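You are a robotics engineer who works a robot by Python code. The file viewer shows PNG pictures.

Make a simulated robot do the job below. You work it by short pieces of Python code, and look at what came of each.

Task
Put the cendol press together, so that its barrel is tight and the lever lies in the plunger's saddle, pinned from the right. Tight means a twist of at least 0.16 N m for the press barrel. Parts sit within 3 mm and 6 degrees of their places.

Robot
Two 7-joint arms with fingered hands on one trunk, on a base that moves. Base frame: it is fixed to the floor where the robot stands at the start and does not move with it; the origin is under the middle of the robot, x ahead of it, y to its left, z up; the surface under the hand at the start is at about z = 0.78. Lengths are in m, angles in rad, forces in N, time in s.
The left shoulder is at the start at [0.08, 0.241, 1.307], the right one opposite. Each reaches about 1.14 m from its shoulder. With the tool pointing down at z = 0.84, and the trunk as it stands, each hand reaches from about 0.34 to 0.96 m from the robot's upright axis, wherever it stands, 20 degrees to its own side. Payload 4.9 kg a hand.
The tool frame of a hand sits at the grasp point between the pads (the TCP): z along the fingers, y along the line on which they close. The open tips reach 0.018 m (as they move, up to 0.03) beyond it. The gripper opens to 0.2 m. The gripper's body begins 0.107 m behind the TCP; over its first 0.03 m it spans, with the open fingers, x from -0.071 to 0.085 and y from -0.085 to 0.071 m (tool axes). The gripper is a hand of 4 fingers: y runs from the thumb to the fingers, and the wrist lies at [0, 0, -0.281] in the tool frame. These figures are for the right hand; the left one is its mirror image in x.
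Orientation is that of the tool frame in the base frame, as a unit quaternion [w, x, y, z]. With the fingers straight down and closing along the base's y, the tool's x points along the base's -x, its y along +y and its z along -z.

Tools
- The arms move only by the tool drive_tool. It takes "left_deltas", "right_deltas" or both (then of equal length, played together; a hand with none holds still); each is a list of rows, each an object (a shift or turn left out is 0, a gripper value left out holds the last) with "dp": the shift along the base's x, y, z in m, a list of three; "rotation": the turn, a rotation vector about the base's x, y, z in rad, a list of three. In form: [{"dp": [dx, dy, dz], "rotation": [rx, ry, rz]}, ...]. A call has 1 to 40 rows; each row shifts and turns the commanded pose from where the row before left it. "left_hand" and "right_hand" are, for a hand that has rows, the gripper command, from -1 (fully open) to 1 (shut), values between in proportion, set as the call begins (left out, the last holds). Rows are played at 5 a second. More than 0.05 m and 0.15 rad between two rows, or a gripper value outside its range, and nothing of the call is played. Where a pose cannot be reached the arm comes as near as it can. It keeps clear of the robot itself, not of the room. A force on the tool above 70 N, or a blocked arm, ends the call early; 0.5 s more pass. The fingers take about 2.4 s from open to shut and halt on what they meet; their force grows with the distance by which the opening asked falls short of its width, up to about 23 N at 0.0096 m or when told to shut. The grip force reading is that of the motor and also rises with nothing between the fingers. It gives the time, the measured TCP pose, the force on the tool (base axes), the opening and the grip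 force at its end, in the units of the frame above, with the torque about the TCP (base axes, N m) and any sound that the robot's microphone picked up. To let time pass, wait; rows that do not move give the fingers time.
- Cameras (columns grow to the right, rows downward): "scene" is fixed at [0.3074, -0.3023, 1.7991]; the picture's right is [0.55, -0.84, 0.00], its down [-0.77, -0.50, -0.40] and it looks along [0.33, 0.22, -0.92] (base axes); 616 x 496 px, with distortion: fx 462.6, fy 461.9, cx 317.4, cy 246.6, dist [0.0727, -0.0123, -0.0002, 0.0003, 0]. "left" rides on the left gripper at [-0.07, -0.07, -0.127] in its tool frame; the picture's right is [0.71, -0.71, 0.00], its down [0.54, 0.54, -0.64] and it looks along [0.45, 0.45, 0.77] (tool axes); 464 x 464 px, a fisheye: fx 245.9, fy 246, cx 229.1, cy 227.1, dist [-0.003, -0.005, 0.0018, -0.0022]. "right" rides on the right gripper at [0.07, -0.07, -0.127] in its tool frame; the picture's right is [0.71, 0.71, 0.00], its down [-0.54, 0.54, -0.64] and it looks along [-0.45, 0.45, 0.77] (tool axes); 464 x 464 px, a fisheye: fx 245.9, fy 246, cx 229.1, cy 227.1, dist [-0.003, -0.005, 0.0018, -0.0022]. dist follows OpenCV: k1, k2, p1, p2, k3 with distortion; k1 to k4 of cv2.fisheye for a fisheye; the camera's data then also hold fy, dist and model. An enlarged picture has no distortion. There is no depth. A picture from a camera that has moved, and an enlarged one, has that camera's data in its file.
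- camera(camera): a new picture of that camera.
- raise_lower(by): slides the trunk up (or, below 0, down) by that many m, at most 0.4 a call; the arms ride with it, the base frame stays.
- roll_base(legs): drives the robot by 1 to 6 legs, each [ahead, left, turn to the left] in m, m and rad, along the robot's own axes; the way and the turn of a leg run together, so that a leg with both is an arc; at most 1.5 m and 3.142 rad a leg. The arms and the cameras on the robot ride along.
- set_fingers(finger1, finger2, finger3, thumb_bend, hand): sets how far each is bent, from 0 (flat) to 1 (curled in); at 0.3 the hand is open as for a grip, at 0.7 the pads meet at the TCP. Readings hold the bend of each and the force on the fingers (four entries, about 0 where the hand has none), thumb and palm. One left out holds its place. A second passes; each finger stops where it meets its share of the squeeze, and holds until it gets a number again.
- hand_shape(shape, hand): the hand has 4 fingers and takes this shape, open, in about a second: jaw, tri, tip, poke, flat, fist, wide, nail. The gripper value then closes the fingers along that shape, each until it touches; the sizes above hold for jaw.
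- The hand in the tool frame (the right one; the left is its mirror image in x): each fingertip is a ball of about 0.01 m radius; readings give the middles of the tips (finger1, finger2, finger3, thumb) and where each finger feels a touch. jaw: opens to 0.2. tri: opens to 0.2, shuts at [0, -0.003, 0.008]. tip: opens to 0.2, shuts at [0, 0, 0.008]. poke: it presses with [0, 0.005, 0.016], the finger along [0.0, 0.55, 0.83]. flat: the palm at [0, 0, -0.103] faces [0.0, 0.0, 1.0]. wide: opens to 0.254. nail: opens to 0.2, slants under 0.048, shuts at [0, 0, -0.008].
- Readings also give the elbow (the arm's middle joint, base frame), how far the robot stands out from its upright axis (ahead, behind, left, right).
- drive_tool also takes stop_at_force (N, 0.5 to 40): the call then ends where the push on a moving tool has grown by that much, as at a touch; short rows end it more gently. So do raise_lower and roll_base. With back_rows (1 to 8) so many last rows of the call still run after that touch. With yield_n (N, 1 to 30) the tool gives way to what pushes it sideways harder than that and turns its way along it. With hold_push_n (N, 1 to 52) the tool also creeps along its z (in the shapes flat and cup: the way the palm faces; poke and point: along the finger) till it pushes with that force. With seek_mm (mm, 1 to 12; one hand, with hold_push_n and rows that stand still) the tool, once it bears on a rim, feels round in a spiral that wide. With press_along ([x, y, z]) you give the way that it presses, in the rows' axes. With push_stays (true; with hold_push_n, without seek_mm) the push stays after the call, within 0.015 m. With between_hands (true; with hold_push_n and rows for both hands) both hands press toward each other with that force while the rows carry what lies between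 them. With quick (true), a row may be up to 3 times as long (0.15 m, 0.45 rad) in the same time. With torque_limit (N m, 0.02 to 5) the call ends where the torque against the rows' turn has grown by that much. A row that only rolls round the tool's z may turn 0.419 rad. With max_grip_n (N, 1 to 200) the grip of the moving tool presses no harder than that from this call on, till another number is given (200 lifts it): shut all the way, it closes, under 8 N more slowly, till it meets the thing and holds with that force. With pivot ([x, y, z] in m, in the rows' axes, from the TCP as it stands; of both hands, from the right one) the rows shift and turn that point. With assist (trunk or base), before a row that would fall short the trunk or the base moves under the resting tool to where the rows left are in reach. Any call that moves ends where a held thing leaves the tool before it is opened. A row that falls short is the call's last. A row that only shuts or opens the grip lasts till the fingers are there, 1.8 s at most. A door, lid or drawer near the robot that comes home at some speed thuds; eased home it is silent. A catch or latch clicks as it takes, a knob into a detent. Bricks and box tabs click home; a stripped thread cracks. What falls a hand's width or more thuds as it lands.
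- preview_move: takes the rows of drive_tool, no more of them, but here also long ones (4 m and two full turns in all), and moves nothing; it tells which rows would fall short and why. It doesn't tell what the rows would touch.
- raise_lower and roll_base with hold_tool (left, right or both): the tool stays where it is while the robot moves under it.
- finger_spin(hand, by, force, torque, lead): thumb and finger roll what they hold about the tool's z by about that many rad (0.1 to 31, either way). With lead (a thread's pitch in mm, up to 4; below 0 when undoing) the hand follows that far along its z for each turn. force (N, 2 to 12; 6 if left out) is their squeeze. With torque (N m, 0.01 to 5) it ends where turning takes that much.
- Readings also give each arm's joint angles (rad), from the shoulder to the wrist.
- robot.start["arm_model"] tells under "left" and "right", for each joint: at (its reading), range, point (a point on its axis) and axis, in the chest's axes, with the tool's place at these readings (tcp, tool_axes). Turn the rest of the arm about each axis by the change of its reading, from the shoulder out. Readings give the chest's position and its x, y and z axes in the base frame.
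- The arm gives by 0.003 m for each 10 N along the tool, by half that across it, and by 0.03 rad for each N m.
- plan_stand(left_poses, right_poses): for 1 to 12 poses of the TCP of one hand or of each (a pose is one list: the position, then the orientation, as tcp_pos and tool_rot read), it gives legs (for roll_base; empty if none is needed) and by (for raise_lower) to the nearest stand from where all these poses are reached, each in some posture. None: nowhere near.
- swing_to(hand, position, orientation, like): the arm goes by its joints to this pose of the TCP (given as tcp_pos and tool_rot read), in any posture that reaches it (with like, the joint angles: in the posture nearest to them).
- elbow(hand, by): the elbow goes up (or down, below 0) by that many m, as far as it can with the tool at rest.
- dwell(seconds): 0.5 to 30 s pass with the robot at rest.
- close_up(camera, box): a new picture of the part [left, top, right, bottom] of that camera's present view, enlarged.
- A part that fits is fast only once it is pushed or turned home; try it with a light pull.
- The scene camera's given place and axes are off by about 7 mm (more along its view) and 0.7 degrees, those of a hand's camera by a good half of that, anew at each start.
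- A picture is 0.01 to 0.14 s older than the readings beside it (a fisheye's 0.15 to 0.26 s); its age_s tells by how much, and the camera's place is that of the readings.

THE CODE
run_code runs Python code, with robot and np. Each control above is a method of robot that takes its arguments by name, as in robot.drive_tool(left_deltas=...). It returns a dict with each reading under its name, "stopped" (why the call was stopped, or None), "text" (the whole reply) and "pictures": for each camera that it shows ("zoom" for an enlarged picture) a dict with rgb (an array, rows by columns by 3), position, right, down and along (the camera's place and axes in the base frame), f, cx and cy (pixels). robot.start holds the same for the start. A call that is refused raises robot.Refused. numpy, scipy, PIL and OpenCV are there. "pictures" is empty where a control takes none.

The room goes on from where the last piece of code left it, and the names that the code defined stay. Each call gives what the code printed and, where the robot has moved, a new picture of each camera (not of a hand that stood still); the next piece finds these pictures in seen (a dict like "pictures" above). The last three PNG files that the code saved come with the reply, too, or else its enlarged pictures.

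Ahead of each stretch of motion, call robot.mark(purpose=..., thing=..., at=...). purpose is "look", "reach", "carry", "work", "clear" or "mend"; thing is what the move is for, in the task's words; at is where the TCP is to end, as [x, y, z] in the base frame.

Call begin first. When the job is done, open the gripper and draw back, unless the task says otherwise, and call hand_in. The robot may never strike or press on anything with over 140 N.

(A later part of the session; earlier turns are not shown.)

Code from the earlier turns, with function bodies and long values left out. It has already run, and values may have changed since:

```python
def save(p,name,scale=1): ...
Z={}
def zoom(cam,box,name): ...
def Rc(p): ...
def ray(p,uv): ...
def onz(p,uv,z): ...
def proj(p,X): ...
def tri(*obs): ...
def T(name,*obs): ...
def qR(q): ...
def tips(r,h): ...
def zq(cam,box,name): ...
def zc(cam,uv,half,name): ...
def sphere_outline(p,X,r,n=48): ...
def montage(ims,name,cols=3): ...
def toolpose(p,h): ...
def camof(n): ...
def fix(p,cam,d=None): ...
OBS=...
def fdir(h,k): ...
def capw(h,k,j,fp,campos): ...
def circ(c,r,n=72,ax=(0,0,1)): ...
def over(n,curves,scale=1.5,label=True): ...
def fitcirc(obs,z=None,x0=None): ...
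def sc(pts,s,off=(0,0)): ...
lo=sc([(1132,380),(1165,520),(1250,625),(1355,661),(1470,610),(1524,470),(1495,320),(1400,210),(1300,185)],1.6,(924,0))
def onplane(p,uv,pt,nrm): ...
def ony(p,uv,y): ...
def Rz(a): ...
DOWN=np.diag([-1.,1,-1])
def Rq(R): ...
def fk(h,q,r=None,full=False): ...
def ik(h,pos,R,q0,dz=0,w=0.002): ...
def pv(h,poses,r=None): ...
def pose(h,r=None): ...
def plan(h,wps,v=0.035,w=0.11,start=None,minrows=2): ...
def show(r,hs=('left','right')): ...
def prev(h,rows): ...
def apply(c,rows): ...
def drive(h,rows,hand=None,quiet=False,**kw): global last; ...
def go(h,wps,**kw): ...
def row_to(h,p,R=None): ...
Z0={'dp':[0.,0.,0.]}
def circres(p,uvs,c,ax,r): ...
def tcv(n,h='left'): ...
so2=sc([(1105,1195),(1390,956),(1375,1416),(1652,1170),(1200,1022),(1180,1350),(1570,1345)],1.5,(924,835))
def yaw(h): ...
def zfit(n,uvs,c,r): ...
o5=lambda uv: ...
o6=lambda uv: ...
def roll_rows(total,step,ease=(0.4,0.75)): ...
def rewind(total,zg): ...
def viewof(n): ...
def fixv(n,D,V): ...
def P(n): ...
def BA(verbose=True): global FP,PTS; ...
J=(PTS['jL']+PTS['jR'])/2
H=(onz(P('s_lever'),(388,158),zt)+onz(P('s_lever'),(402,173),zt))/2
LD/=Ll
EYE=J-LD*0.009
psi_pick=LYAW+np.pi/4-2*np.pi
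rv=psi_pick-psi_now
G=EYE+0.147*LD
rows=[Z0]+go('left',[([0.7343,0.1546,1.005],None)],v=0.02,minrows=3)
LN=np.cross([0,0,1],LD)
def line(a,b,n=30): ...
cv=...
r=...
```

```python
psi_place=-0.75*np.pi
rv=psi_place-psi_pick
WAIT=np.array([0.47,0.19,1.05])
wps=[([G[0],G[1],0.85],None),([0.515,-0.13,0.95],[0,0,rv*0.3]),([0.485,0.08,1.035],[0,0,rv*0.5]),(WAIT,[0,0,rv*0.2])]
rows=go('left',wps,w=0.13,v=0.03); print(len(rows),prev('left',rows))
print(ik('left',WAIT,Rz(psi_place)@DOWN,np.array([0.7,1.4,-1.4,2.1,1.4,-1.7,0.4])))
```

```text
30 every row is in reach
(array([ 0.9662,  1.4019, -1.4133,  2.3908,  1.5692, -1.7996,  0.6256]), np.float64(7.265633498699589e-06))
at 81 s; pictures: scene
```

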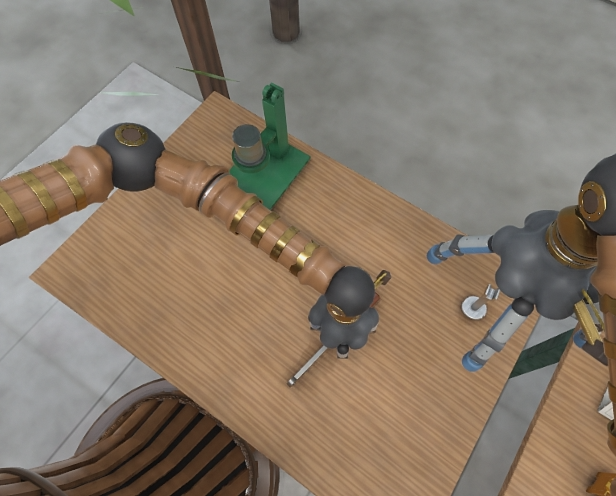

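```python
zc('left',(236,315),20,'l12_e'); zc('left',(235,180),25,'l12_h'); zc('left',(233,35),30,'l12_end'); zc('scene',(293,380),12,'s12_eye')
WAIT=np.array([0.47,0.20,1.05])
wps=[([G[0],G[1],0.85],None),([0.515,-0.13,0.95],[0,0,rv*0.3]),([0.485,0.08,1.035],[0,0,rv*0.5]),(WAIT,[0,0,rv*0.2])]
rows=go('left',wps,w=0.13,v=0.03)
robot.mark(purpose='carry',thing='lever',at=[float(a) for a in WAIT])
r=drive('left',rows+[Z0]*3)
zc('left',(236,315),20,'l13_e'); zc('left',(235,180),25,'l13_h'); zc('left',(233,35),30,'l13_end')
montage([over(n,[],1.3) for n in['l12_e','l12_h','l12_end','l13_e','l13_h','l13_end']],'b.png',3)
```

```text
t 87.7 stopped None
left {'tcp_pos': [0.4694, 0.2015, 1.0492], 'tool_rot': [-0.002, 0.925, 0.38, 0.0], 'contact_force': [-0.1, 0.0, -2.3], 'mean force': [0.01, -0.05, -2.44], 'moment': [-0.01, 0.12, 0.01], 'grip_width': 0.0177, 'grasp_force': 22.7, 'shape': 'jaw', 'bend': [0.69, 0.69, 0.7, 0.66], 'finger forces': [28.1, 27.0, 24.9, 0.0, 25.4, 0.0], 'fingertips': [[-0.0149, 0.0016, 0.006], [-0.0022, 0.0136, 0.0074], [0.0133, -0.0027, 0.0063], [-0.0004, -0.016, 0.0057]], 'touch': [[-0.0086, -0.0027, 0.0058], [0.0011, 0.0074, 0.0073], [0.0079, 0.0011, 0.0059], [-0.0035, -0.0109, 0.0067]], 'joint angles': [1.012, 1.543, -1.477, 2.405, 1.62, -1.658, 0.604]}
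{"left joints allow a turn about the tool's z of": [3.491, -2.443], 'chest position': [0.0063, -0.0001, 1.3035]}
meas-cmd mm [-0.6  1.5 -0.8] rot [ 0.0037  0.0015 -0.0058]
at 88 s; pictures: scene, left, b.png
```

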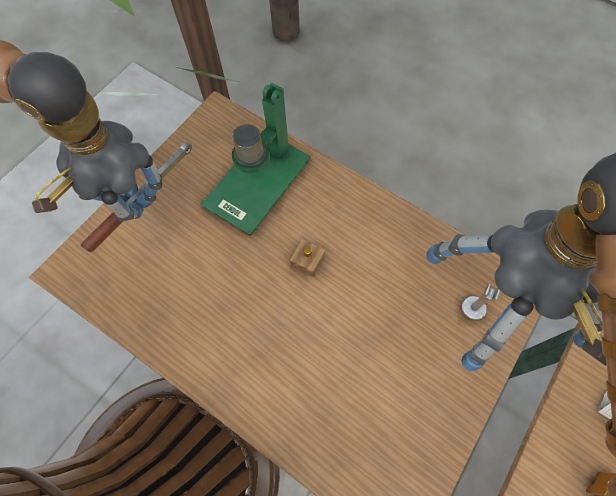

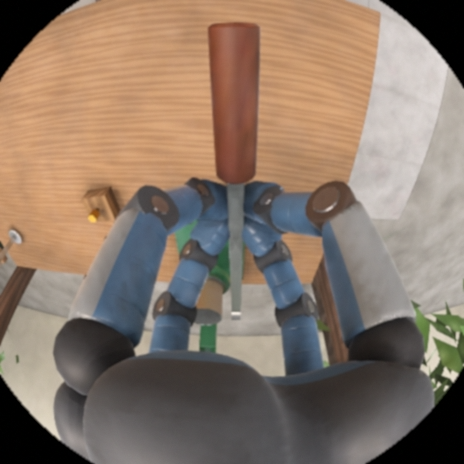

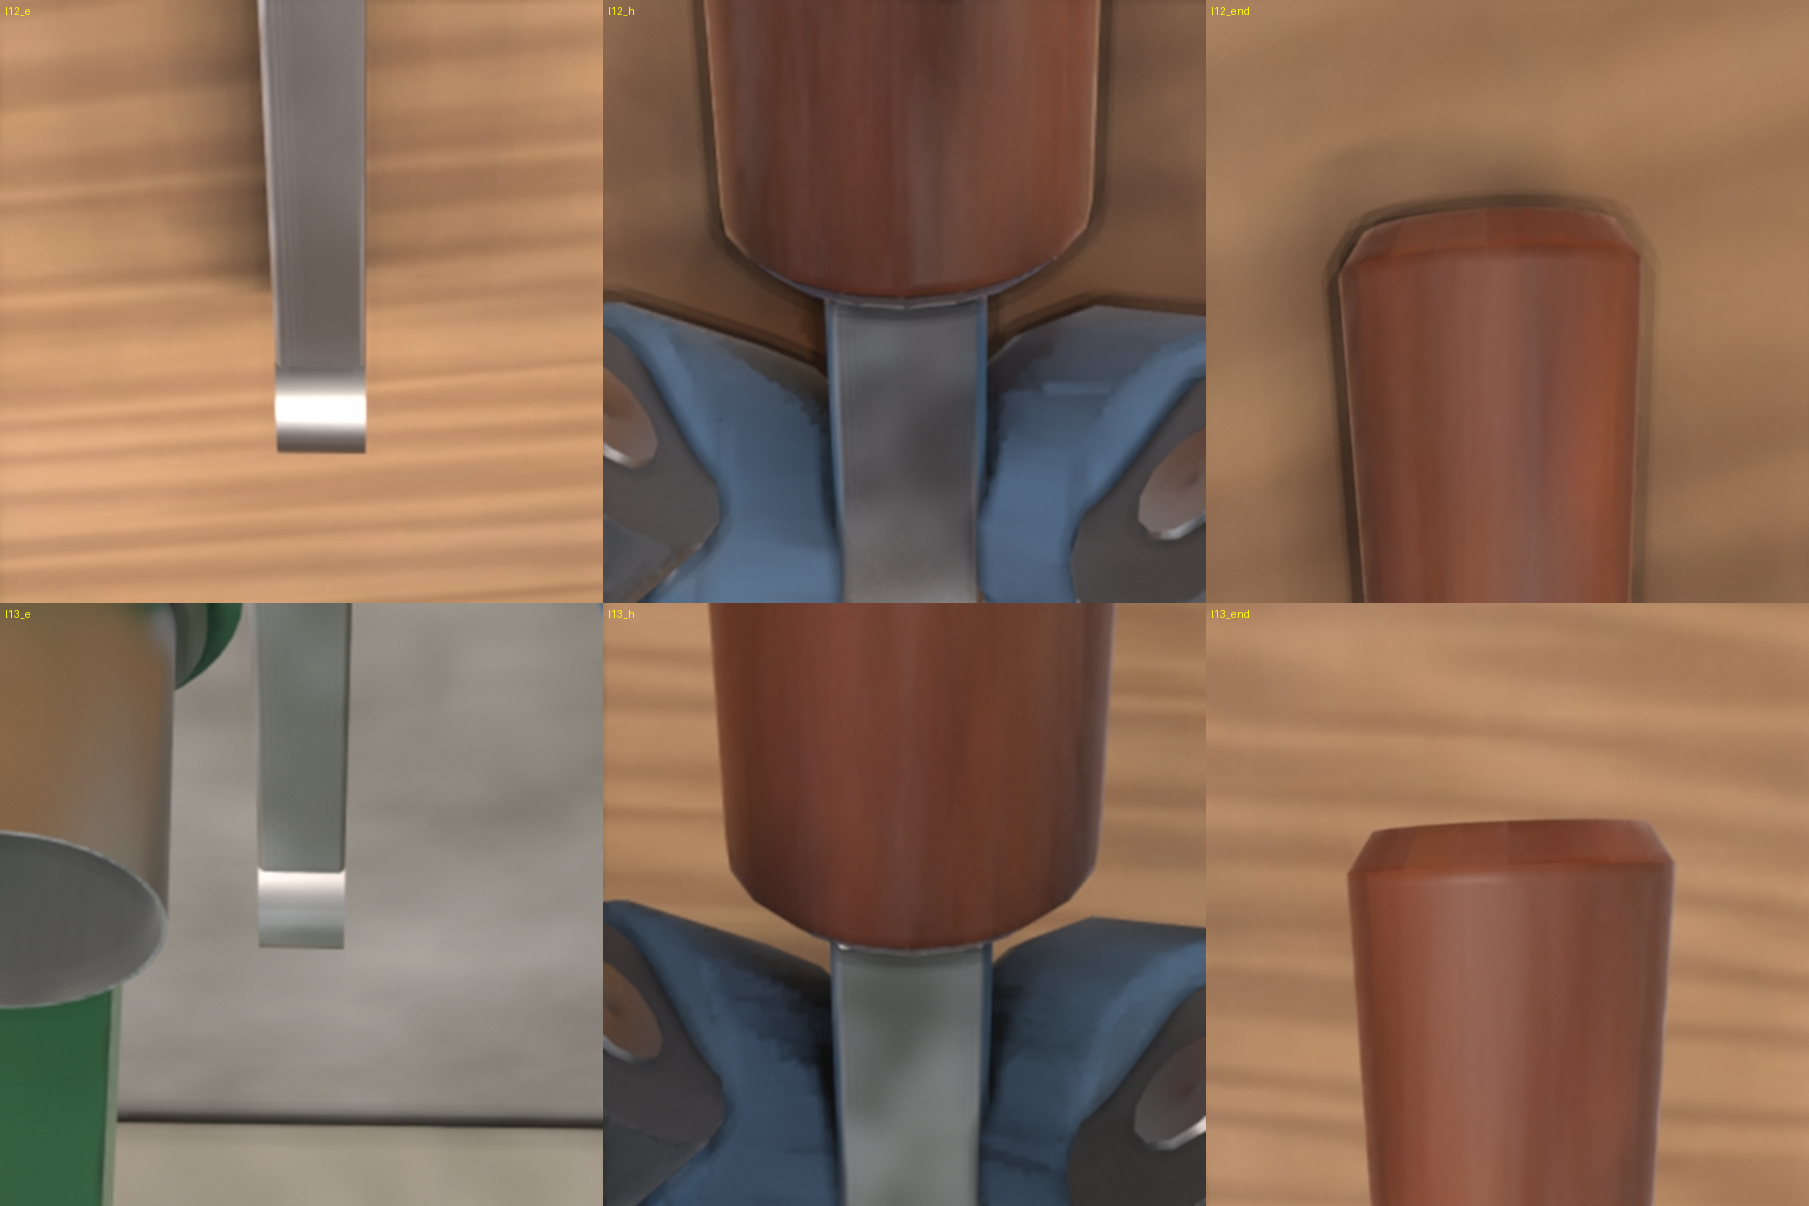

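```python
zp=PTS['plLf'][2]+0.0003
pr=[onz(P('r_plunger'),uv,zp) for uv in [(238,355),(187,431),(153,297),(102,376)]]
PC=np.mean(pr,0); d=(pr[1]-pr[0]+pr[3]-pr[2]); PYAW=np.arctan2(d[1],d[0]); print(PC,np.degrees(PYAW))
Rp=Rz(PYAW)@DOWN
rows=go('right',[([0.725,-0.44,1.0],Rp),([PC[0],PC[1],0.945],None)])
print(prev('right',rows))
robot.mark(purpose='reach',thing='plunger',at=[float(PC[0]),float(PC[1]),0.907])
r=drive('right',rows+[Z0,Z0],hand=0.4)
```

```text
[ 0.735  -0.4416  0.9082] 6.814155586417255
every row is in reach
t 91.3 stopped None
right {'tcp_pos': [0.7339, -0.4403, 0.9485], 'tool_rot': [0.001, -0.059, 0.998, 0.0], 'contact_force': [0.4, 0.3, 0.7], 'mean force': [0.06, -0.24, 0.04], 'moment': [-0.06, 0.01, -0.01], 'grip_width': 0.0604, 'grasp_force': 0.0, 'shape': 'jaw', 'bend': [0.58, 0.58, 0.58, 0.58], 'finger forces': [0.1, 0.0, 0.0, 0.1, 0.1, 0.0], 'fingertips': [[0.0392, 0.0002, 0.0087], [-0.0005, 0.0388, 0.0082], [-0.0378, 0.0002, 0.0083], [0.0003, -0.0401, 0.0082]], 'joint angles': [1.028, 1.417, -1.569, 1.518, 1.414, -1.559, -1.197]}
{"right joints allow a turn about the tool's z of": [4.363, -1.745], 'chest position': [0.0065, -0.0005, 1.3108]}
meas-cmd mm [-1.1096  1.2834  3.5   ] rot [ 0.0001 -0.002  -0.0008]
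at 91 s; pictures: scene, right
```

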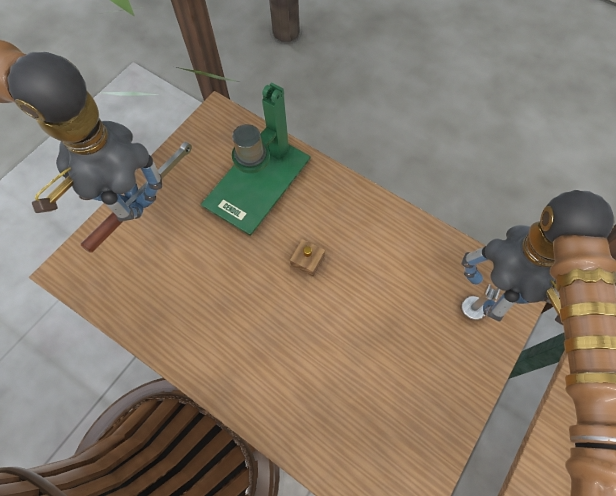

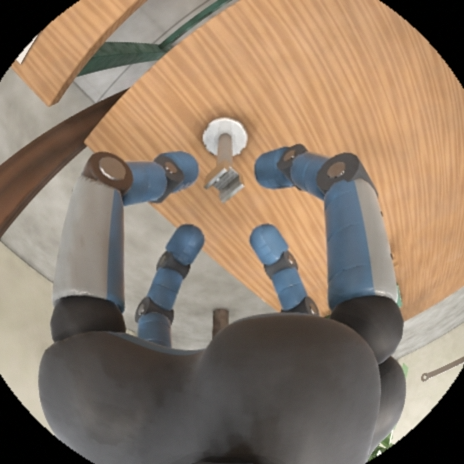

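```python
zc('right',(225,184),26,'r14_saddle'); zc('right',(225,140),30,'r14_disc')
print(toolpose(Z['r14_saddle'],'right')[0])
montage([over('r14_saddle',[np.array(pr)],2),over('r14_disc',[circ([PC[0],PC[1],0.788],0.027)],2)],'c.png',2)
```

```text
[ 0.7337 -0.4398  0.9488]
at 91 s; pictures: c.png
```

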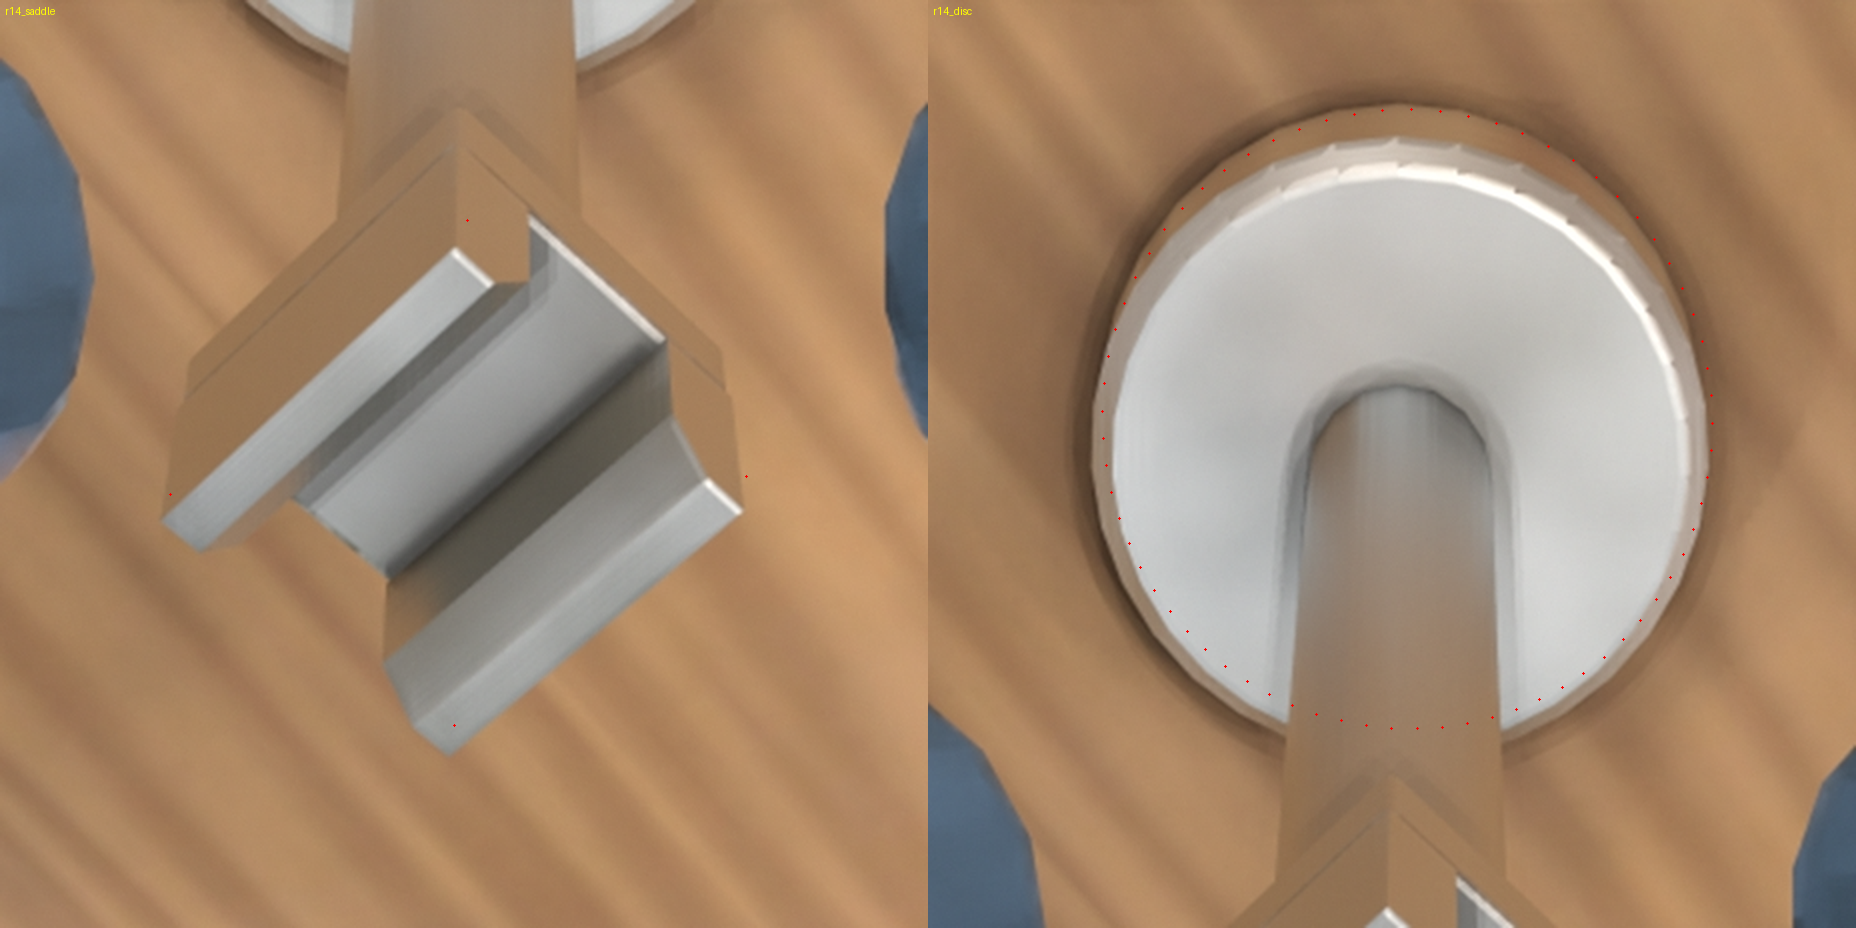

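```python
o=lambda uv:('r14_saddle',sc([uv],2)[0])
OBS['plRn'].append(o((455,248))); OBS['plLn'].append(o((742,513))); OBS['plLf'].append(o((447,756)))
OBS['plRf']=[('r_plunger',(102,376)),o((162,520))]
OBS['flR']=[('s_plunger',(398,227)),('r_plunger',(183,292)),o((529,214))]
OBS['flL']=[('s_plunger',(355,208)),('r_plunger',(226,320)),o((665,342))]
OBS.pop('plD')
for k,uv in [('labNL',(385,141)),('labFL',(538,219)),('labFR',(421,676)),('labNR',(288,617))]: OBS[k].append(('l10_label',sc([uv],1.6)[0]))
BA()
pr=[PTS[k] for k in['plLn','plLf','plRn','plRf']]
PC=np.mean(pr,0); d=(pr[1]-pr[0]+pr[3]-pr[2]); e=(pr[0]-pr[2]+pr[1]-pr[3]); PYAW=(np.arctan2(d[1],d[0])+np.arctan2(-e[0],e[1]))/2; print(PC,np.degrees(PYAW))
dsc=sc([(1092,440),(1400,140),(1708,440),(1180,670),(1620,660),(1190,215),(1610,215)],2,(928,0))
for z in [0.787,0.79,0.793]: print(z,fitcirc([('r14_disc',dsc)],z=z))
```

```text
cost 30.636233973812622 289 153
{'scene': array([-0.0019,  0.0027,  0.0036, -0.0036,  0.0039, -0.0024]), 'left': array([-0.0043, -0.0039,  0.0005, -0.005 , -0.0017, -0.0122]), 'right': array([ 0.0009,  0.002 , -0.0067, -0.0007,  0.0039,  0.0023])}
{'left0': array([ 0.0001, -0.0004, -0.0001,  0.0003,  0.0003, -0.0019]), 'left2': array([ 0.0002, -0.0002, -0.    , -0.0004, -0.0004,  0.0004]), 'left3': array([ 0.0001,  0.    ,  0.0001,  0.    , -0.0004,  0.0001]), 'left5': array([-0.0004,  0.0002,  0.0002, -0.0002, -0.0005,  0.0001]), 'left6': array([ 0.0005,  0.0002,  0.    , -0.0003,  0.0002,  0.0006]), 'right0': array([-0.    ,  0.0002, -0.    ,  0.0002,  0.0001,  0.0003]), 'left10': array([ 0.0001, -0.0001, -0.    , -0.0002, -0.0002,  0.0001]), 'right14': array([-0.0012, -0.0002, -0.0003, -0.0002,  0.0002,  0.0001])}
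[[ 0.1066  0.0102 -0.0177]
 [ 0.093   0.0109 -0.0568]
 [ 0.0929  0.0116 -0.0569]]
blkA [ 0.657  -0.0352  0.8126] [0.4469 0.4559 3.3825]
blkB [ 0.6626 -0.0944  0.8125] [0.4434 0.4381 3.3752]
blkC [ 0.6031 -0.1003  0.8127] [0.5277 0.4797 3.3837]
blkD [ 0.5981 -0.0407  0.8126] [0.5005 0.479  3.3765]
blkCb [ 0.6039 -0.1002  0.7789] [0.6611 0.5488 3.4845]
pin [ 0.6304 -0.0677  0.8422] [0.4118 0.411  3.3715]
labFL [0.6453 0.1902 0.7945] [0.4067 0.4256 3.4845]
labFR [0.6457 0.12   0.7946] [0.4005 0.4122 3.4783]
labNR [0.6236 0.12   0.7946] [0.4059 0.414  3.4769]
labNL [0.6233 0.19   0.7946] [0.4088 0.4266 3.4754]
tabNL [0.251  0.4375 0.7782] [0.767  1.2004 3.6414]
bsRtf [0.8541 0.1389 1.0138] [0.5076 0.4211 3.4012]
bsLtf [0.8542 0.1697 1.014 ] [0.4916 0.45   3.3976]
holeR [0.8337 0.1394 1.0088] [0.5503 0.5676 3.5089]
plLn [ 0.7213 -0.4315  0.9102] [0.8326 0.5524 3.6075]
plLf [ 0.7454 -0.4285  0.9095] [0.934  0.5515 3.6036]
plRn [ 0.7243 -0.454   0.9096] [0.9074 0.4981 3.6848]
jL [ 0.3933 -0.1869  0.799 ] [0.5467 0.4514 3.5327]
jR [ 0.3913 -0.1959  0.7987] [0.5531 0.4577 3.5341]
bh1 [ 0.442  -0.0686  0.7823] [0.5916 1.1664 4.7697]
bh2 [ 0.4321 -0.0643  0.7812] [0.5499 1.104  4.5723]
bh3 [ 0.4216 -0.0667  0.7819] [0.526  1.0425 4.4644]
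bsRb [0.8549 0.1396 0.997 ] [1.0171 0.9526 3.9639]
plRf [ 0.7481 -0.4511  0.9094] [1.4048 0.8112 4.1373]
flR [ 0.7236 -0.4484  0.8975] [0.8903 0.5067 3.6851]
flL [ 0.7223 -0.4369  0.897 ] [0.8455 0.5218 3.6345]
  big ('blkA', 'r_pin') [0.619  2.0297]
  big ('blkC', 'l_pin') [-0.7543  1.9824]
  big ('bsRtf', 'l6_clevis') [-0.7669 -2.1221]
[ 0.7348 -0.4413  0.9097] 7.123032557442214
0.787 (array([ 0.7362, -0.4401,  0.0275]), array([-0.1836, -0.3491,  0.1065,  0.3618, -0.3886,  0.0161,  0.4369]))
0.79 (array([ 0.7355, -0.4409,  0.0273]), array([-0.1817, -0.3456,  0.1054,  0.3582, -0.3847,  0.0159,  0.4325]))
0.793 (array([ 0.7348, -0.4417,  0.027 ]), array([-0.1798, -0.342 ,  0.1043,  0.3545, -0.3807,  0.0157,  0.428 ]))
at 91 s; pictures: none, as the robot has not moved
```

```python
Rp=Rz(PYAW)@DOWN
r=drive('right',go('right',[([PC[0]+0.0012,PC[1]-0.0008,0.9035],Rp)],v=0.018)+[Z0],hand=0.55)
err=pose('right')[0]-np.array([PC[0],PC[1],0.9058]); print('err',err*1000)
if r['stopped'] is None and np.abs(err).max()<0.005:
    r=drive('right',[{'dp':[float(-0.7*a) for a in err]}]+[Z0]*3,hand=1.0,max_grip_n=10)
```

```text
t 93.0 stopped None
right {'tcp_pos': [0.735, -0.4412, 0.9044], 'tool_rot': [0.0, -0.063, 0.998, 0.001], 'contact_force': [0.1, -0.5, 0.4], 'moment': [0.03, 0.04, -0.04], 'grip_width': 0.0449, 'grasp_force': 0.1, 'shape': 'jaw', 'bend': [0.61, 0.61, 0.61, 0.61], 'finger forces': [0.0, 0.1, 0.0, 0.0, 0.0, 0.0], 'fingertips': [[0.0318, 0.0001, 0.0083], [-0.0003, 0.0323, 0.0084], [-0.0319, -0.0001, 0.0084], [0.0003, -0.0314, 0.0073]], 'joint angles': [1.019, 1.375, -1.613, 1.48, 1.379, -1.51, -1.225]}
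{"right joints allow a turn about the tool's z of": [4.538, -1.745], 'chest position': [0.0069, -0.0005, 1.31]}
meas-cmd mm [-0.9961  0.8657  0.9   ] rot [0.002  0.0001 0.0018]
err [ 0.2039  0.0657 -1.4   ]
t 94.3 stopped None
right {'tcp_pos': [0.7354, -0.4418, 0.9065], 'tool_rot': [0.0, -0.063, 0.998, 0.001], 'contact_force': [0.3, -0.3, 0.6], 'mean force': [-0.28, -0.11, 0.39], 'moment': [0.01, -0.01, 0.0], 'grip_width': 0.0181, 'grasp_force': 7.2, 'shape': 'jaw', 'bend': [0.66, 0.66, 0.66, 0.66], 'finger forces': [2.5, 2.5, 2.8, 0.0, 1.8, 0.0], 'fingertips': [[0.0194, 0.0003, 0.0095], [0.0008, 0.0204, 0.0091], [-0.0198, 0.0003, 0.0091], [0.0006, -0.0205, 0.0081]], 'touch': [[0.0131, 0.0007, 0.0103], [-0.0002, 0.0116, 0.0093], [-0.0121, 0.0, 0.0101], [0.0002, -0.0116, 0.0077]], 'joint angles': [1.018, 1.377, -1.609, 1.48, 1.381, -1.511, -1.225]}
{"right joints allow a turn about the tool's z of": [4.538, -1.745], 'chest position': [0.0068, -0.0005, 1.31]}
meas-cmd mm [-0.4534  0.3117  2.02  ] rot [0.002  0.0001 0.0018]
at 94 s; pictures: scene, right
```

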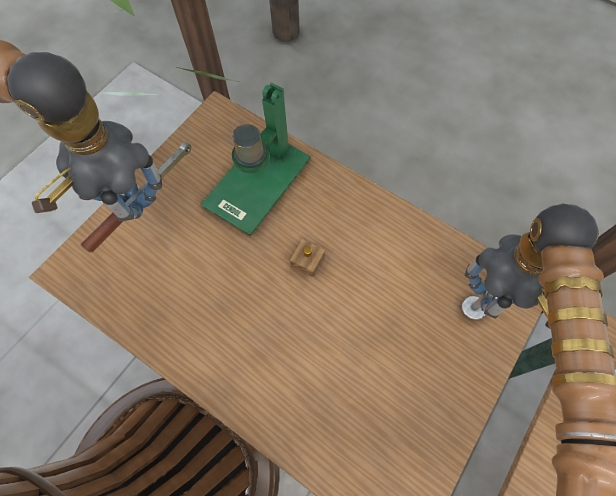

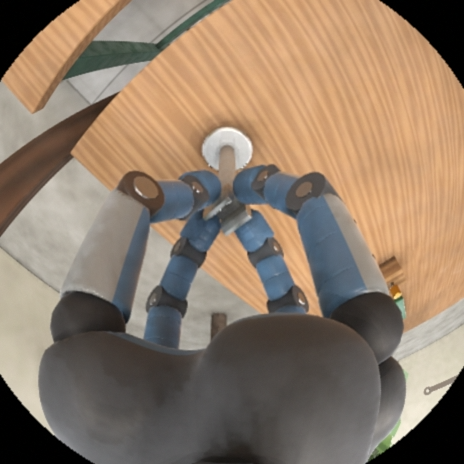

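```python
zc('right',(227,150),32,'r15_disc'); zc('right',(228,213),28,'r15_saddle')
ro5=sc([(1315,205),(1430,195),(1560,222),(1680,305),(1095,350)],1.8,(985,0))
ro6=sc([(1360,1028),(1250,1043),(1130,1110),(1460,1040),(1545,1075)],1.8,(924,835))
x,e=fitcirc([('s_ring2',so2),('l_ring',lo),('l5_ring',ro5),('l6_ring',ro6)],x0=0.907);print(x,e)
RING=x[:2].copy();RZ=x[3]
rimS=sc([(1795,188),(1965,49),(2122,178),(1950,315),(1840,90),(2082,92),(1840,280),(2075,272)],1.3,(1600,0))
BT=zfit('s11_barrel',rimS,RING,0.0299);print(BT)
print('stand yaw',np.degrees(np.arctan2(*((PTS['labFL']+PTS['labFR']-PTS['labNL']-PTS['labNR'])[[1,0]]))),np.degrees(np.arctan2(-(PTS['labFL']+PTS['labNL']-PTS['labFR']-PTS['labNR'])[0],0.14)),(PTS['labFL']+PTS['labFR']+PTS['labNL']+PTS['labNR'])/4,(PTS['bsRtf']+PTS['bsLtf'])/2)
Rd=Rz(-0.004)@DOWN
rows=go('right',[([0.735,-0.435,0.97],None),([0.73,-0.15,1.11],Rd),([0.733,0.08,1.125],None),([*RING,1.118],None)])
print(len(rows),prev('right',rows))
print(ik('right',np.array([*RING,1.12]),Rd,np.array([0,1.35,-1.3,1.15,1.3,-1.7,-0.45])))
```

```text
[0.7342 0.1553 0.0428 0.9066] [ 0.1398  0.3157  0.0285 -0.0031 -0.0067 -0.3154  0.4193 -0.1041 -0.6328 -0.0967 -0.0476 -0.1242  0.0618  0.9135  1.0619  0.0573 -0.1838 -0.4945
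 -0.7038 -1.4988  0.1705  0.5071  0.5044 -0.4945  0.4552  0.071 ]
(np.float64(0.9751798577005478), array([-0.0919, -0.363 ,  0.1634, -0.2947,  0.6954, -0.4578, -0.0546,  0.3128]))
stand yaw 0.28566011278175013 0.2740158772855588 [0.6344 0.155  0.7946] [0.8542 0.1543 1.0139]
22 every row is in reach
(array([-0.0279,  1.5095, -1.2363,  1.1394,  1.3699, -1.8457, -0.4379]), np.float64(2.970075347035719e-06))
at 94 s; pictures: scene, 155_zoom.png, 156_zoom.png
```

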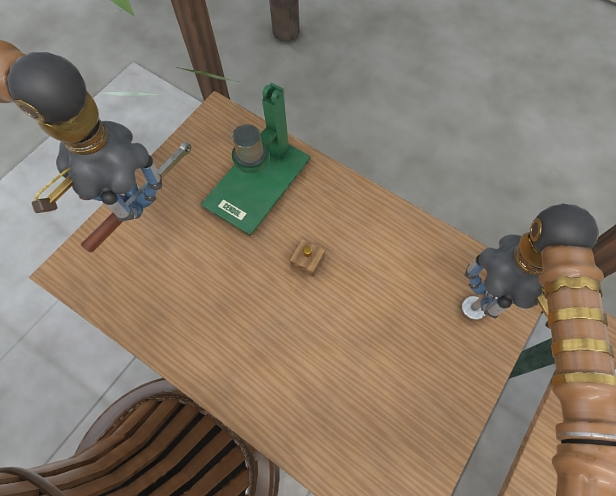

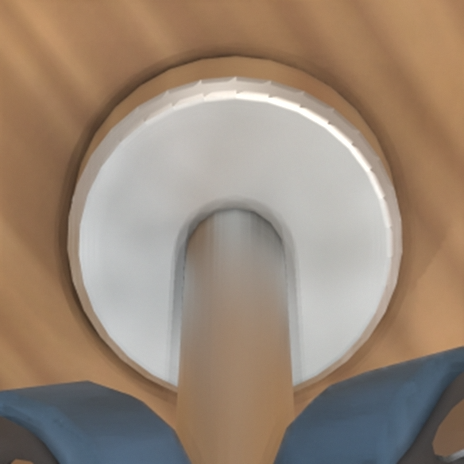

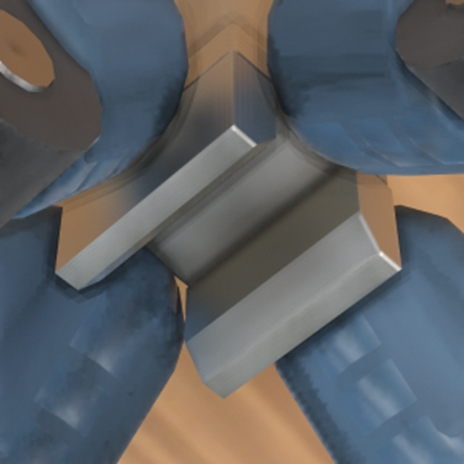

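```python
Rd=Rz(0.002)@DOWN
rows=go('right',[([0.735,-0.435,0.97],None),([0.73,-0.15,1.11],Rd),([0.733,0.08,1.125],None),([*RING,1.116],None)],v=0.033)
robot.mark(purpose='carry',thing='plunger',at=[float(RING[0]),float(RING[1]),1.012])
r=drive('right',rows+[Z0]*3)
zc('right',(227,150),40,'r16_disc'); zc('right',(228,213),28,'r16_saddle'); zc('scene',(243,125),32,'s16_barrel')
print(toolpose(Z['r16_disc'],'right')[0])
t,R=toolpose(Z['r16_disc'],'right')
cv=[circ([*RING,0.9752],0.03),circ(t+R@[0,0,0.1165],0.0272,ax=R[:,2])]
montage([over('r16_disc',cv,1.8),over('s16_barrel',cv,1.6)],'d.png',2)
```

```text
t 100.8 stopped None
right {'tcp_pos': [0.7344, 0.1566, 1.1177], 'tool_rot': [-0.001, -0.002, 1.0, -0.003], 'contact_force': [0.2, 0.5, -0.9], 'mean force': [0.06, -0.01, -1.58], 'moment': [-0.03, 0.01, 0.03], 'grip_width': 0.0198, 'grasp_force': 9.8, 'shape': 'jaw', 'bend': [0.66, 0.67, 0.67, 0.66], 'finger forces': [9.3, 8.2, 8.8, 0.0, 9.0, 0.0], 'fingertips': [[0.0187, 0.0005, 0.0083], [0.0005, 0.0188, 0.0083], [-0.019, -0.0002, 0.0085], [0.0007, -0.0192, 0.0084]], 'touch': [[0.0117, 0.0004, 0.0094], [-0.0001, 0.0109, 0.0083], [-0.0118, -0.0004, 0.0093], [0.0002, -0.0117, 0.0085]], 'joint angles': [0.007, 1.655, -1.461, 1.161, 1.599, -1.707, -0.414]}
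{"right joints allow a turn about the tool's z of": [3.491, -2.443], 'chest position': [0.0068, 0.0034, 1.304]}
meas-cmd mm [0.1666 1.3136 1.7   ] rot [-0.006  0.002  0.002]
[0.733  0.1573 1.1181]
at 101 s; pictures: scene, right, d.png
```

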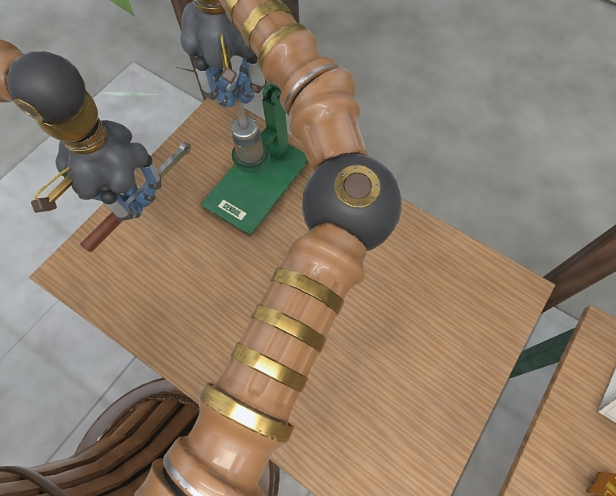

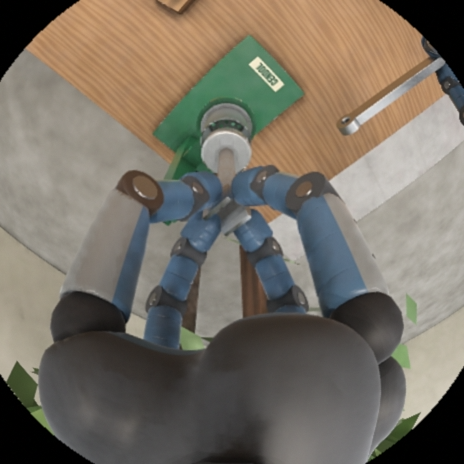

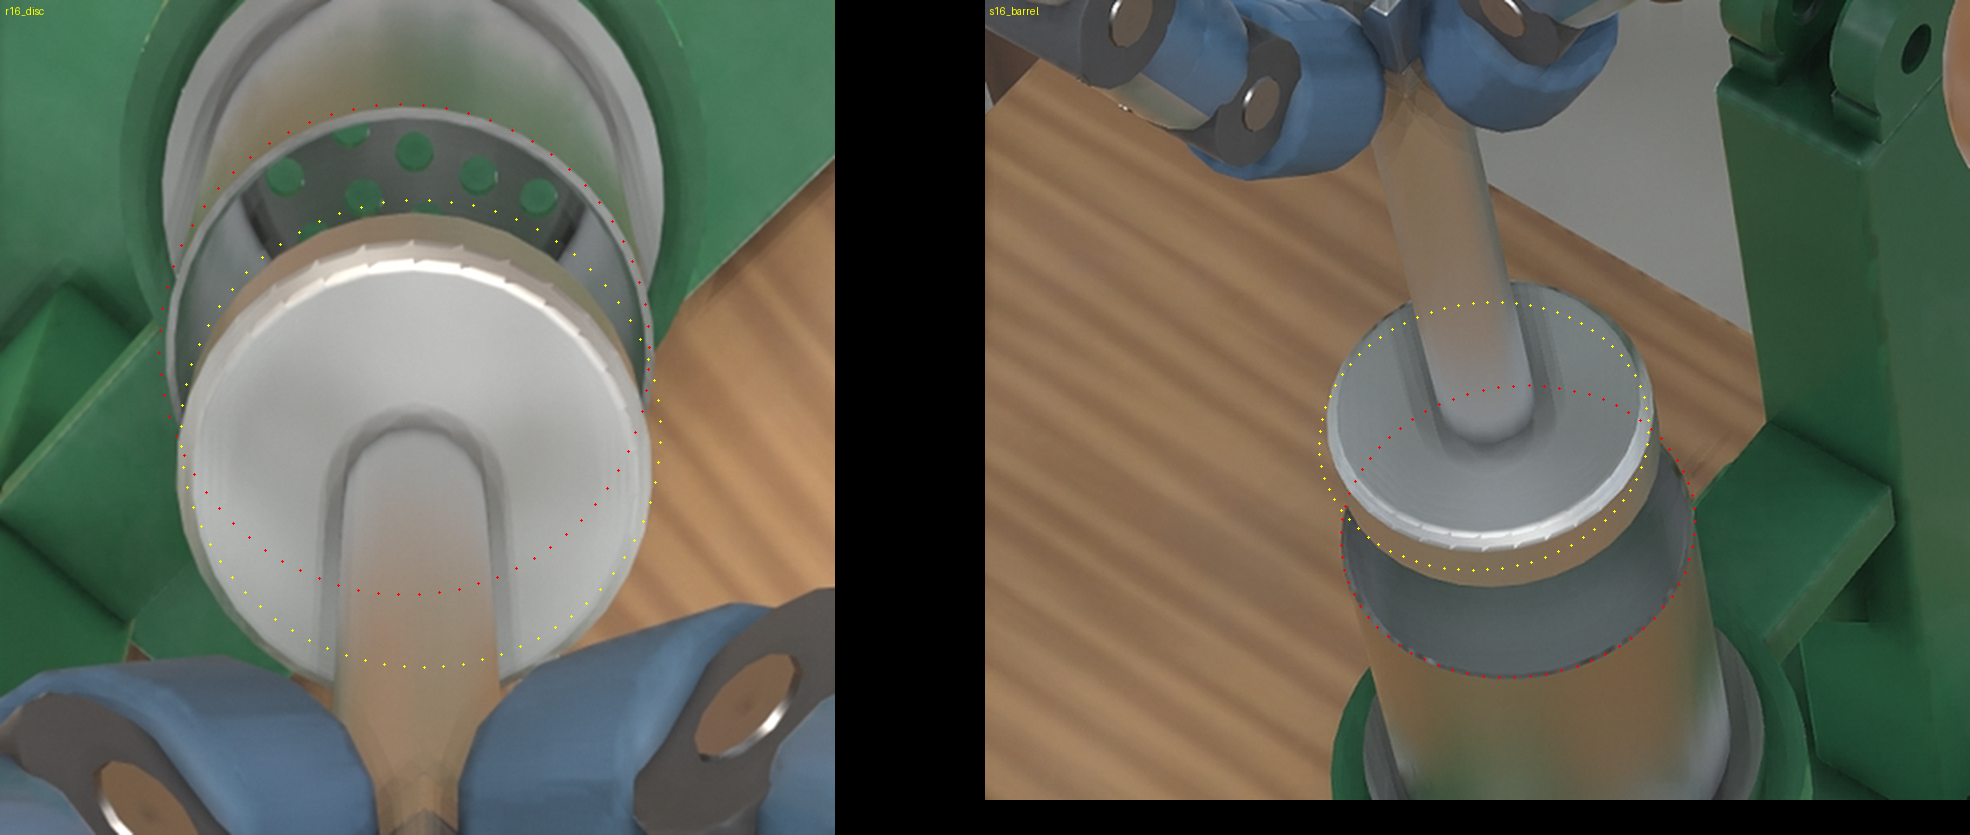

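```python
dR=sc([(177,470),(415,243),(652,470),(240,630),(590,630),(250,302),(580,302)],1.8)
dS=sc([(1327,425),(1480,551),(1654,410),(1520,282),(1370,515),(1610,505),(1600,305),(1370,325)],1.6,(985,0))
print('disc',fitcirc([('r16_disc',dR),('s16_barrel',dS)],x0=1.003))
rR=sc([(166,345),(410,107),(653,345),(240,175),(580,175)],1.8)
print('rim from right',fitcirc([('r16_disc',rR)],z=0.9752))
zc('right',(266,74),32,'r16_label'); zc('right',(352,124),22,'r16_eye'); zc('scene',(184,151),12,'s16_eye'); zc('scene',(101,238),25,'s16_handle')
zc('left',(236,315),20,'l16_e')
montage([over('r16_label',[np.array([PTS[k] for k in['labFL','labFR','labNR','labNL']])],1.5),over('r16_eye',[],1.5),over('l16_e',[],1.5),over('s16_eye',[],1.3),over('s16_handle',[],1.3)],'e.png',3)
```

```text
disc (array([0.7371, 0.1594, 0.0276, 1.0003]), array([-0.6094, -0.172 ,  0.2674, -0.2648,  0.3242, -0.141 ,  0.6454, -0.9038, -0.0385, -0.0355, -0.1741, -0.2435,  0.4564,  0.7986,  0.0906]))
rim from right (array([0.7338, 0.1558, 0.0298]), array([ 0.0494, -0.0646, -0.0746, -0.0485,  0.1383]))
at 101 s; pictures: none, as the robot has not moved
```

View /workdir/runs/start0/e.png

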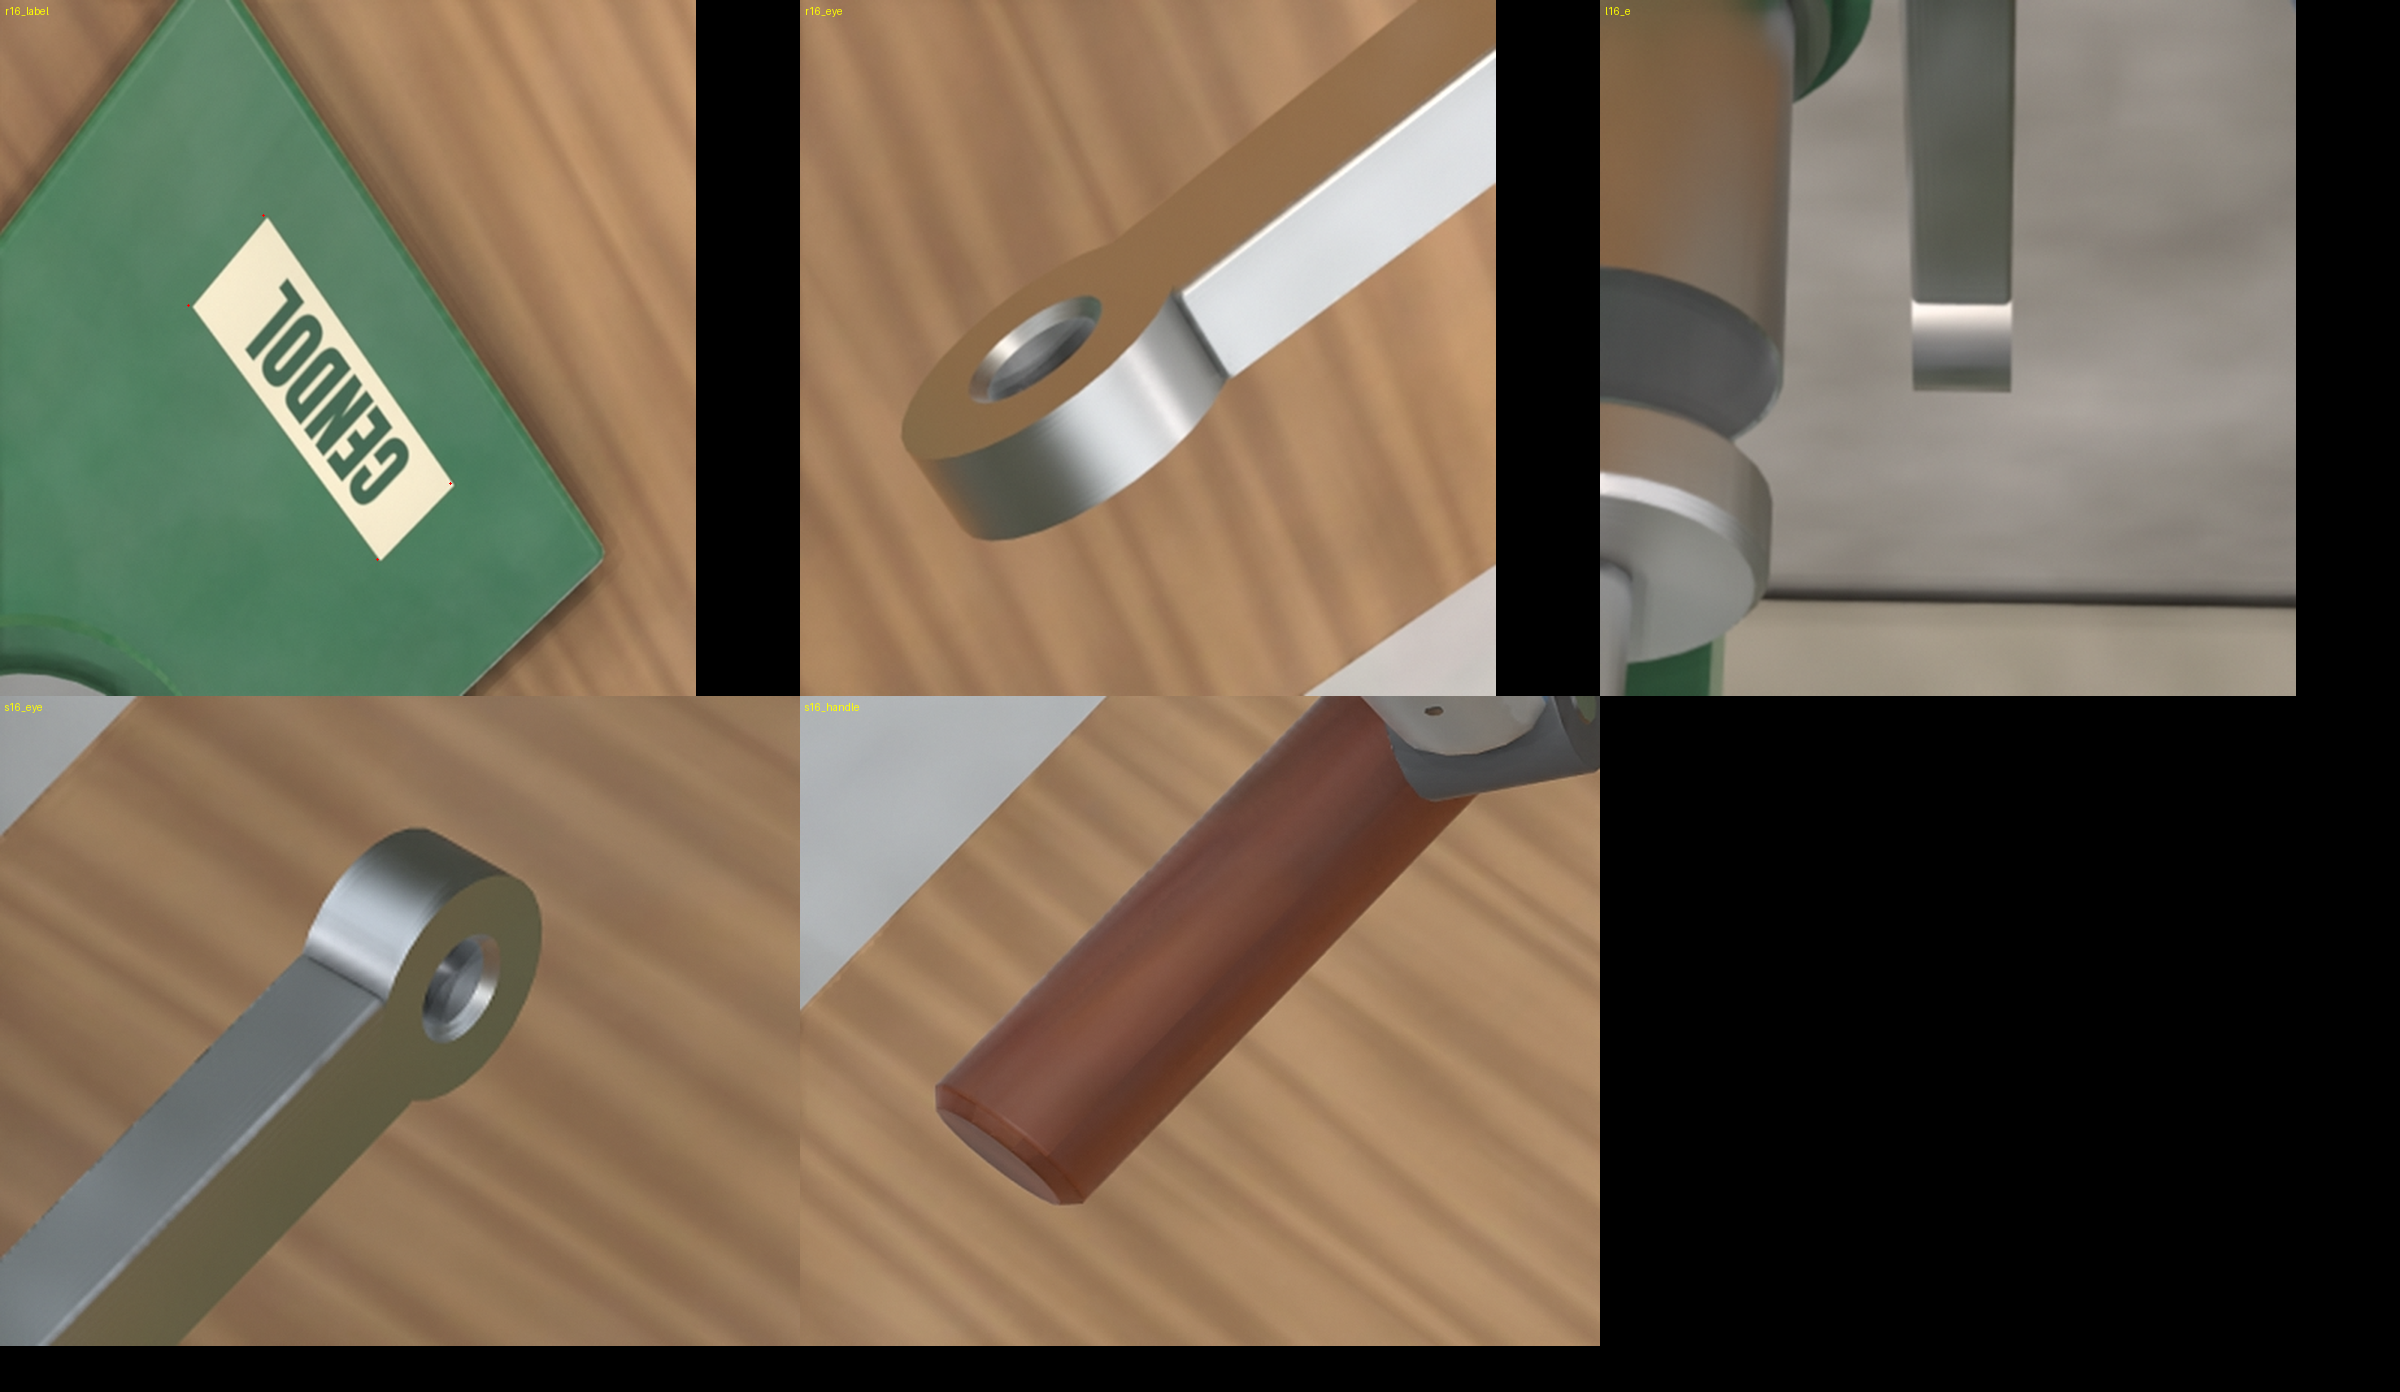

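```python
d15=sc([(67,236),(233,78),(402,235),(110,345),(355,345),(120,120),(345,115)],1)
t15,R15=toolpose(Z['r15_disc'],'right')
for z in [0.790,0.792,0.794]:
    x,e=fitcirc([('r15_disc',d15)],z=z); print('on table',z,x,R15.T@(np.array([x[0],x[1],z])-t15))
for z in [1.0,1.003,1.006]:
    x,e=fitcirc([('r16_disc',dR)],z=z); xs,e=fitcirc([('s16_barrel',dS)],z=z); print(z,x,xs,R.T@(np.array([x[0],x[1],z])-t))
print(R)
```

```text
on table 0.79 [ 0.7353 -0.4415  0.0268] [ 0.0001 -0.      0.1158]
on table 0.792 [ 0.7348 -0.4421  0.0266] [ 0.0007 -0.0006  0.1138]
on table 0.794 [ 0.7343 -0.4427  0.0264] [ 0.0012 -0.0011  0.1118]
1.0 [0.7368 0.1598 0.0276] [0.7376 0.1593 0.0276] [-0.0042  0.0031  0.118 ]
1.003 [0.7359 0.1589 0.0273] [0.736  0.1575 0.0275] [-0.0032  0.0022  0.115 ]
1.006 [0.735  0.158  0.0269] [0.7343 0.1558 0.0274] [-0.0023  0.0013  0.112 ]
[[-1.     -0.0019 -0.0027]
 [-0.0019  1.     -0.0051]
 [ 0.0028 -0.005  -1.    ]]
at 101 s; pictures: none, as the robot has not moved
```

```python
rows=[{'dp':[-0.0016,-0.0022,-0.004]},{'dp':[0,0,-0.005]}]+[{'dp':[0,0,-0.005]}]*21
r=drive('right',rows,stop_at_force=4.5)
```

```text
t 106.1 stopped stopped in row 23 (right hand): the force on the tool changed by as much as was asked; the commanded pose now lies on the row's line, as far along as the tool got
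right {'tcp_pos': [0.7314, 0.1555, 1.009], 'tool_rot': [-0.001, -0.002, 1.0, -0.003], 'contact_force': [0.1, 0.4, -0.7], 'moment': [0.0, -0.02, 0.0], 'grip_width': 0.0203, 'grasp_force': 10.1, 'shape': 'jaw', 'bend': [0.67, 0.67, 0.66, 0.66], 'finger forces': [10.3, 8.5, 9.1, 0.0, 9.7, 0.0], 'fingertips': [[0.0188, -0.0006, 0.008], [0.0, 0.0178, 0.0085], [-0.0187, -0.001, 0.0074], [0.0001, -0.0198, 0.0073]], 'touch': [[0.0118, -0.0013, 0.0093], [0.0003, 0.0112, 0.0078], [-0.0122, -0.0013, 0.0089], [0.0002, -0.012, 0.0064]], 'joint angles': [0.028, 1.545, -1.548, 1.203, 1.534, -1.585, -0.4]}
{"right joints allow a turn about the tool's z of": [3.316, -2.443], 'chest position': [0.0069, 0.0034, 1.3005], 'stopped in row 23 (right hand)': "the force on the tool changed by as much as was asked; the commanded pose now lies on the row's line, as far along as the tool got"}
meas-cmd mm [0. 0. 0.] rot [0. 0. 0.]
at 106 s; pictures: scene, right
```

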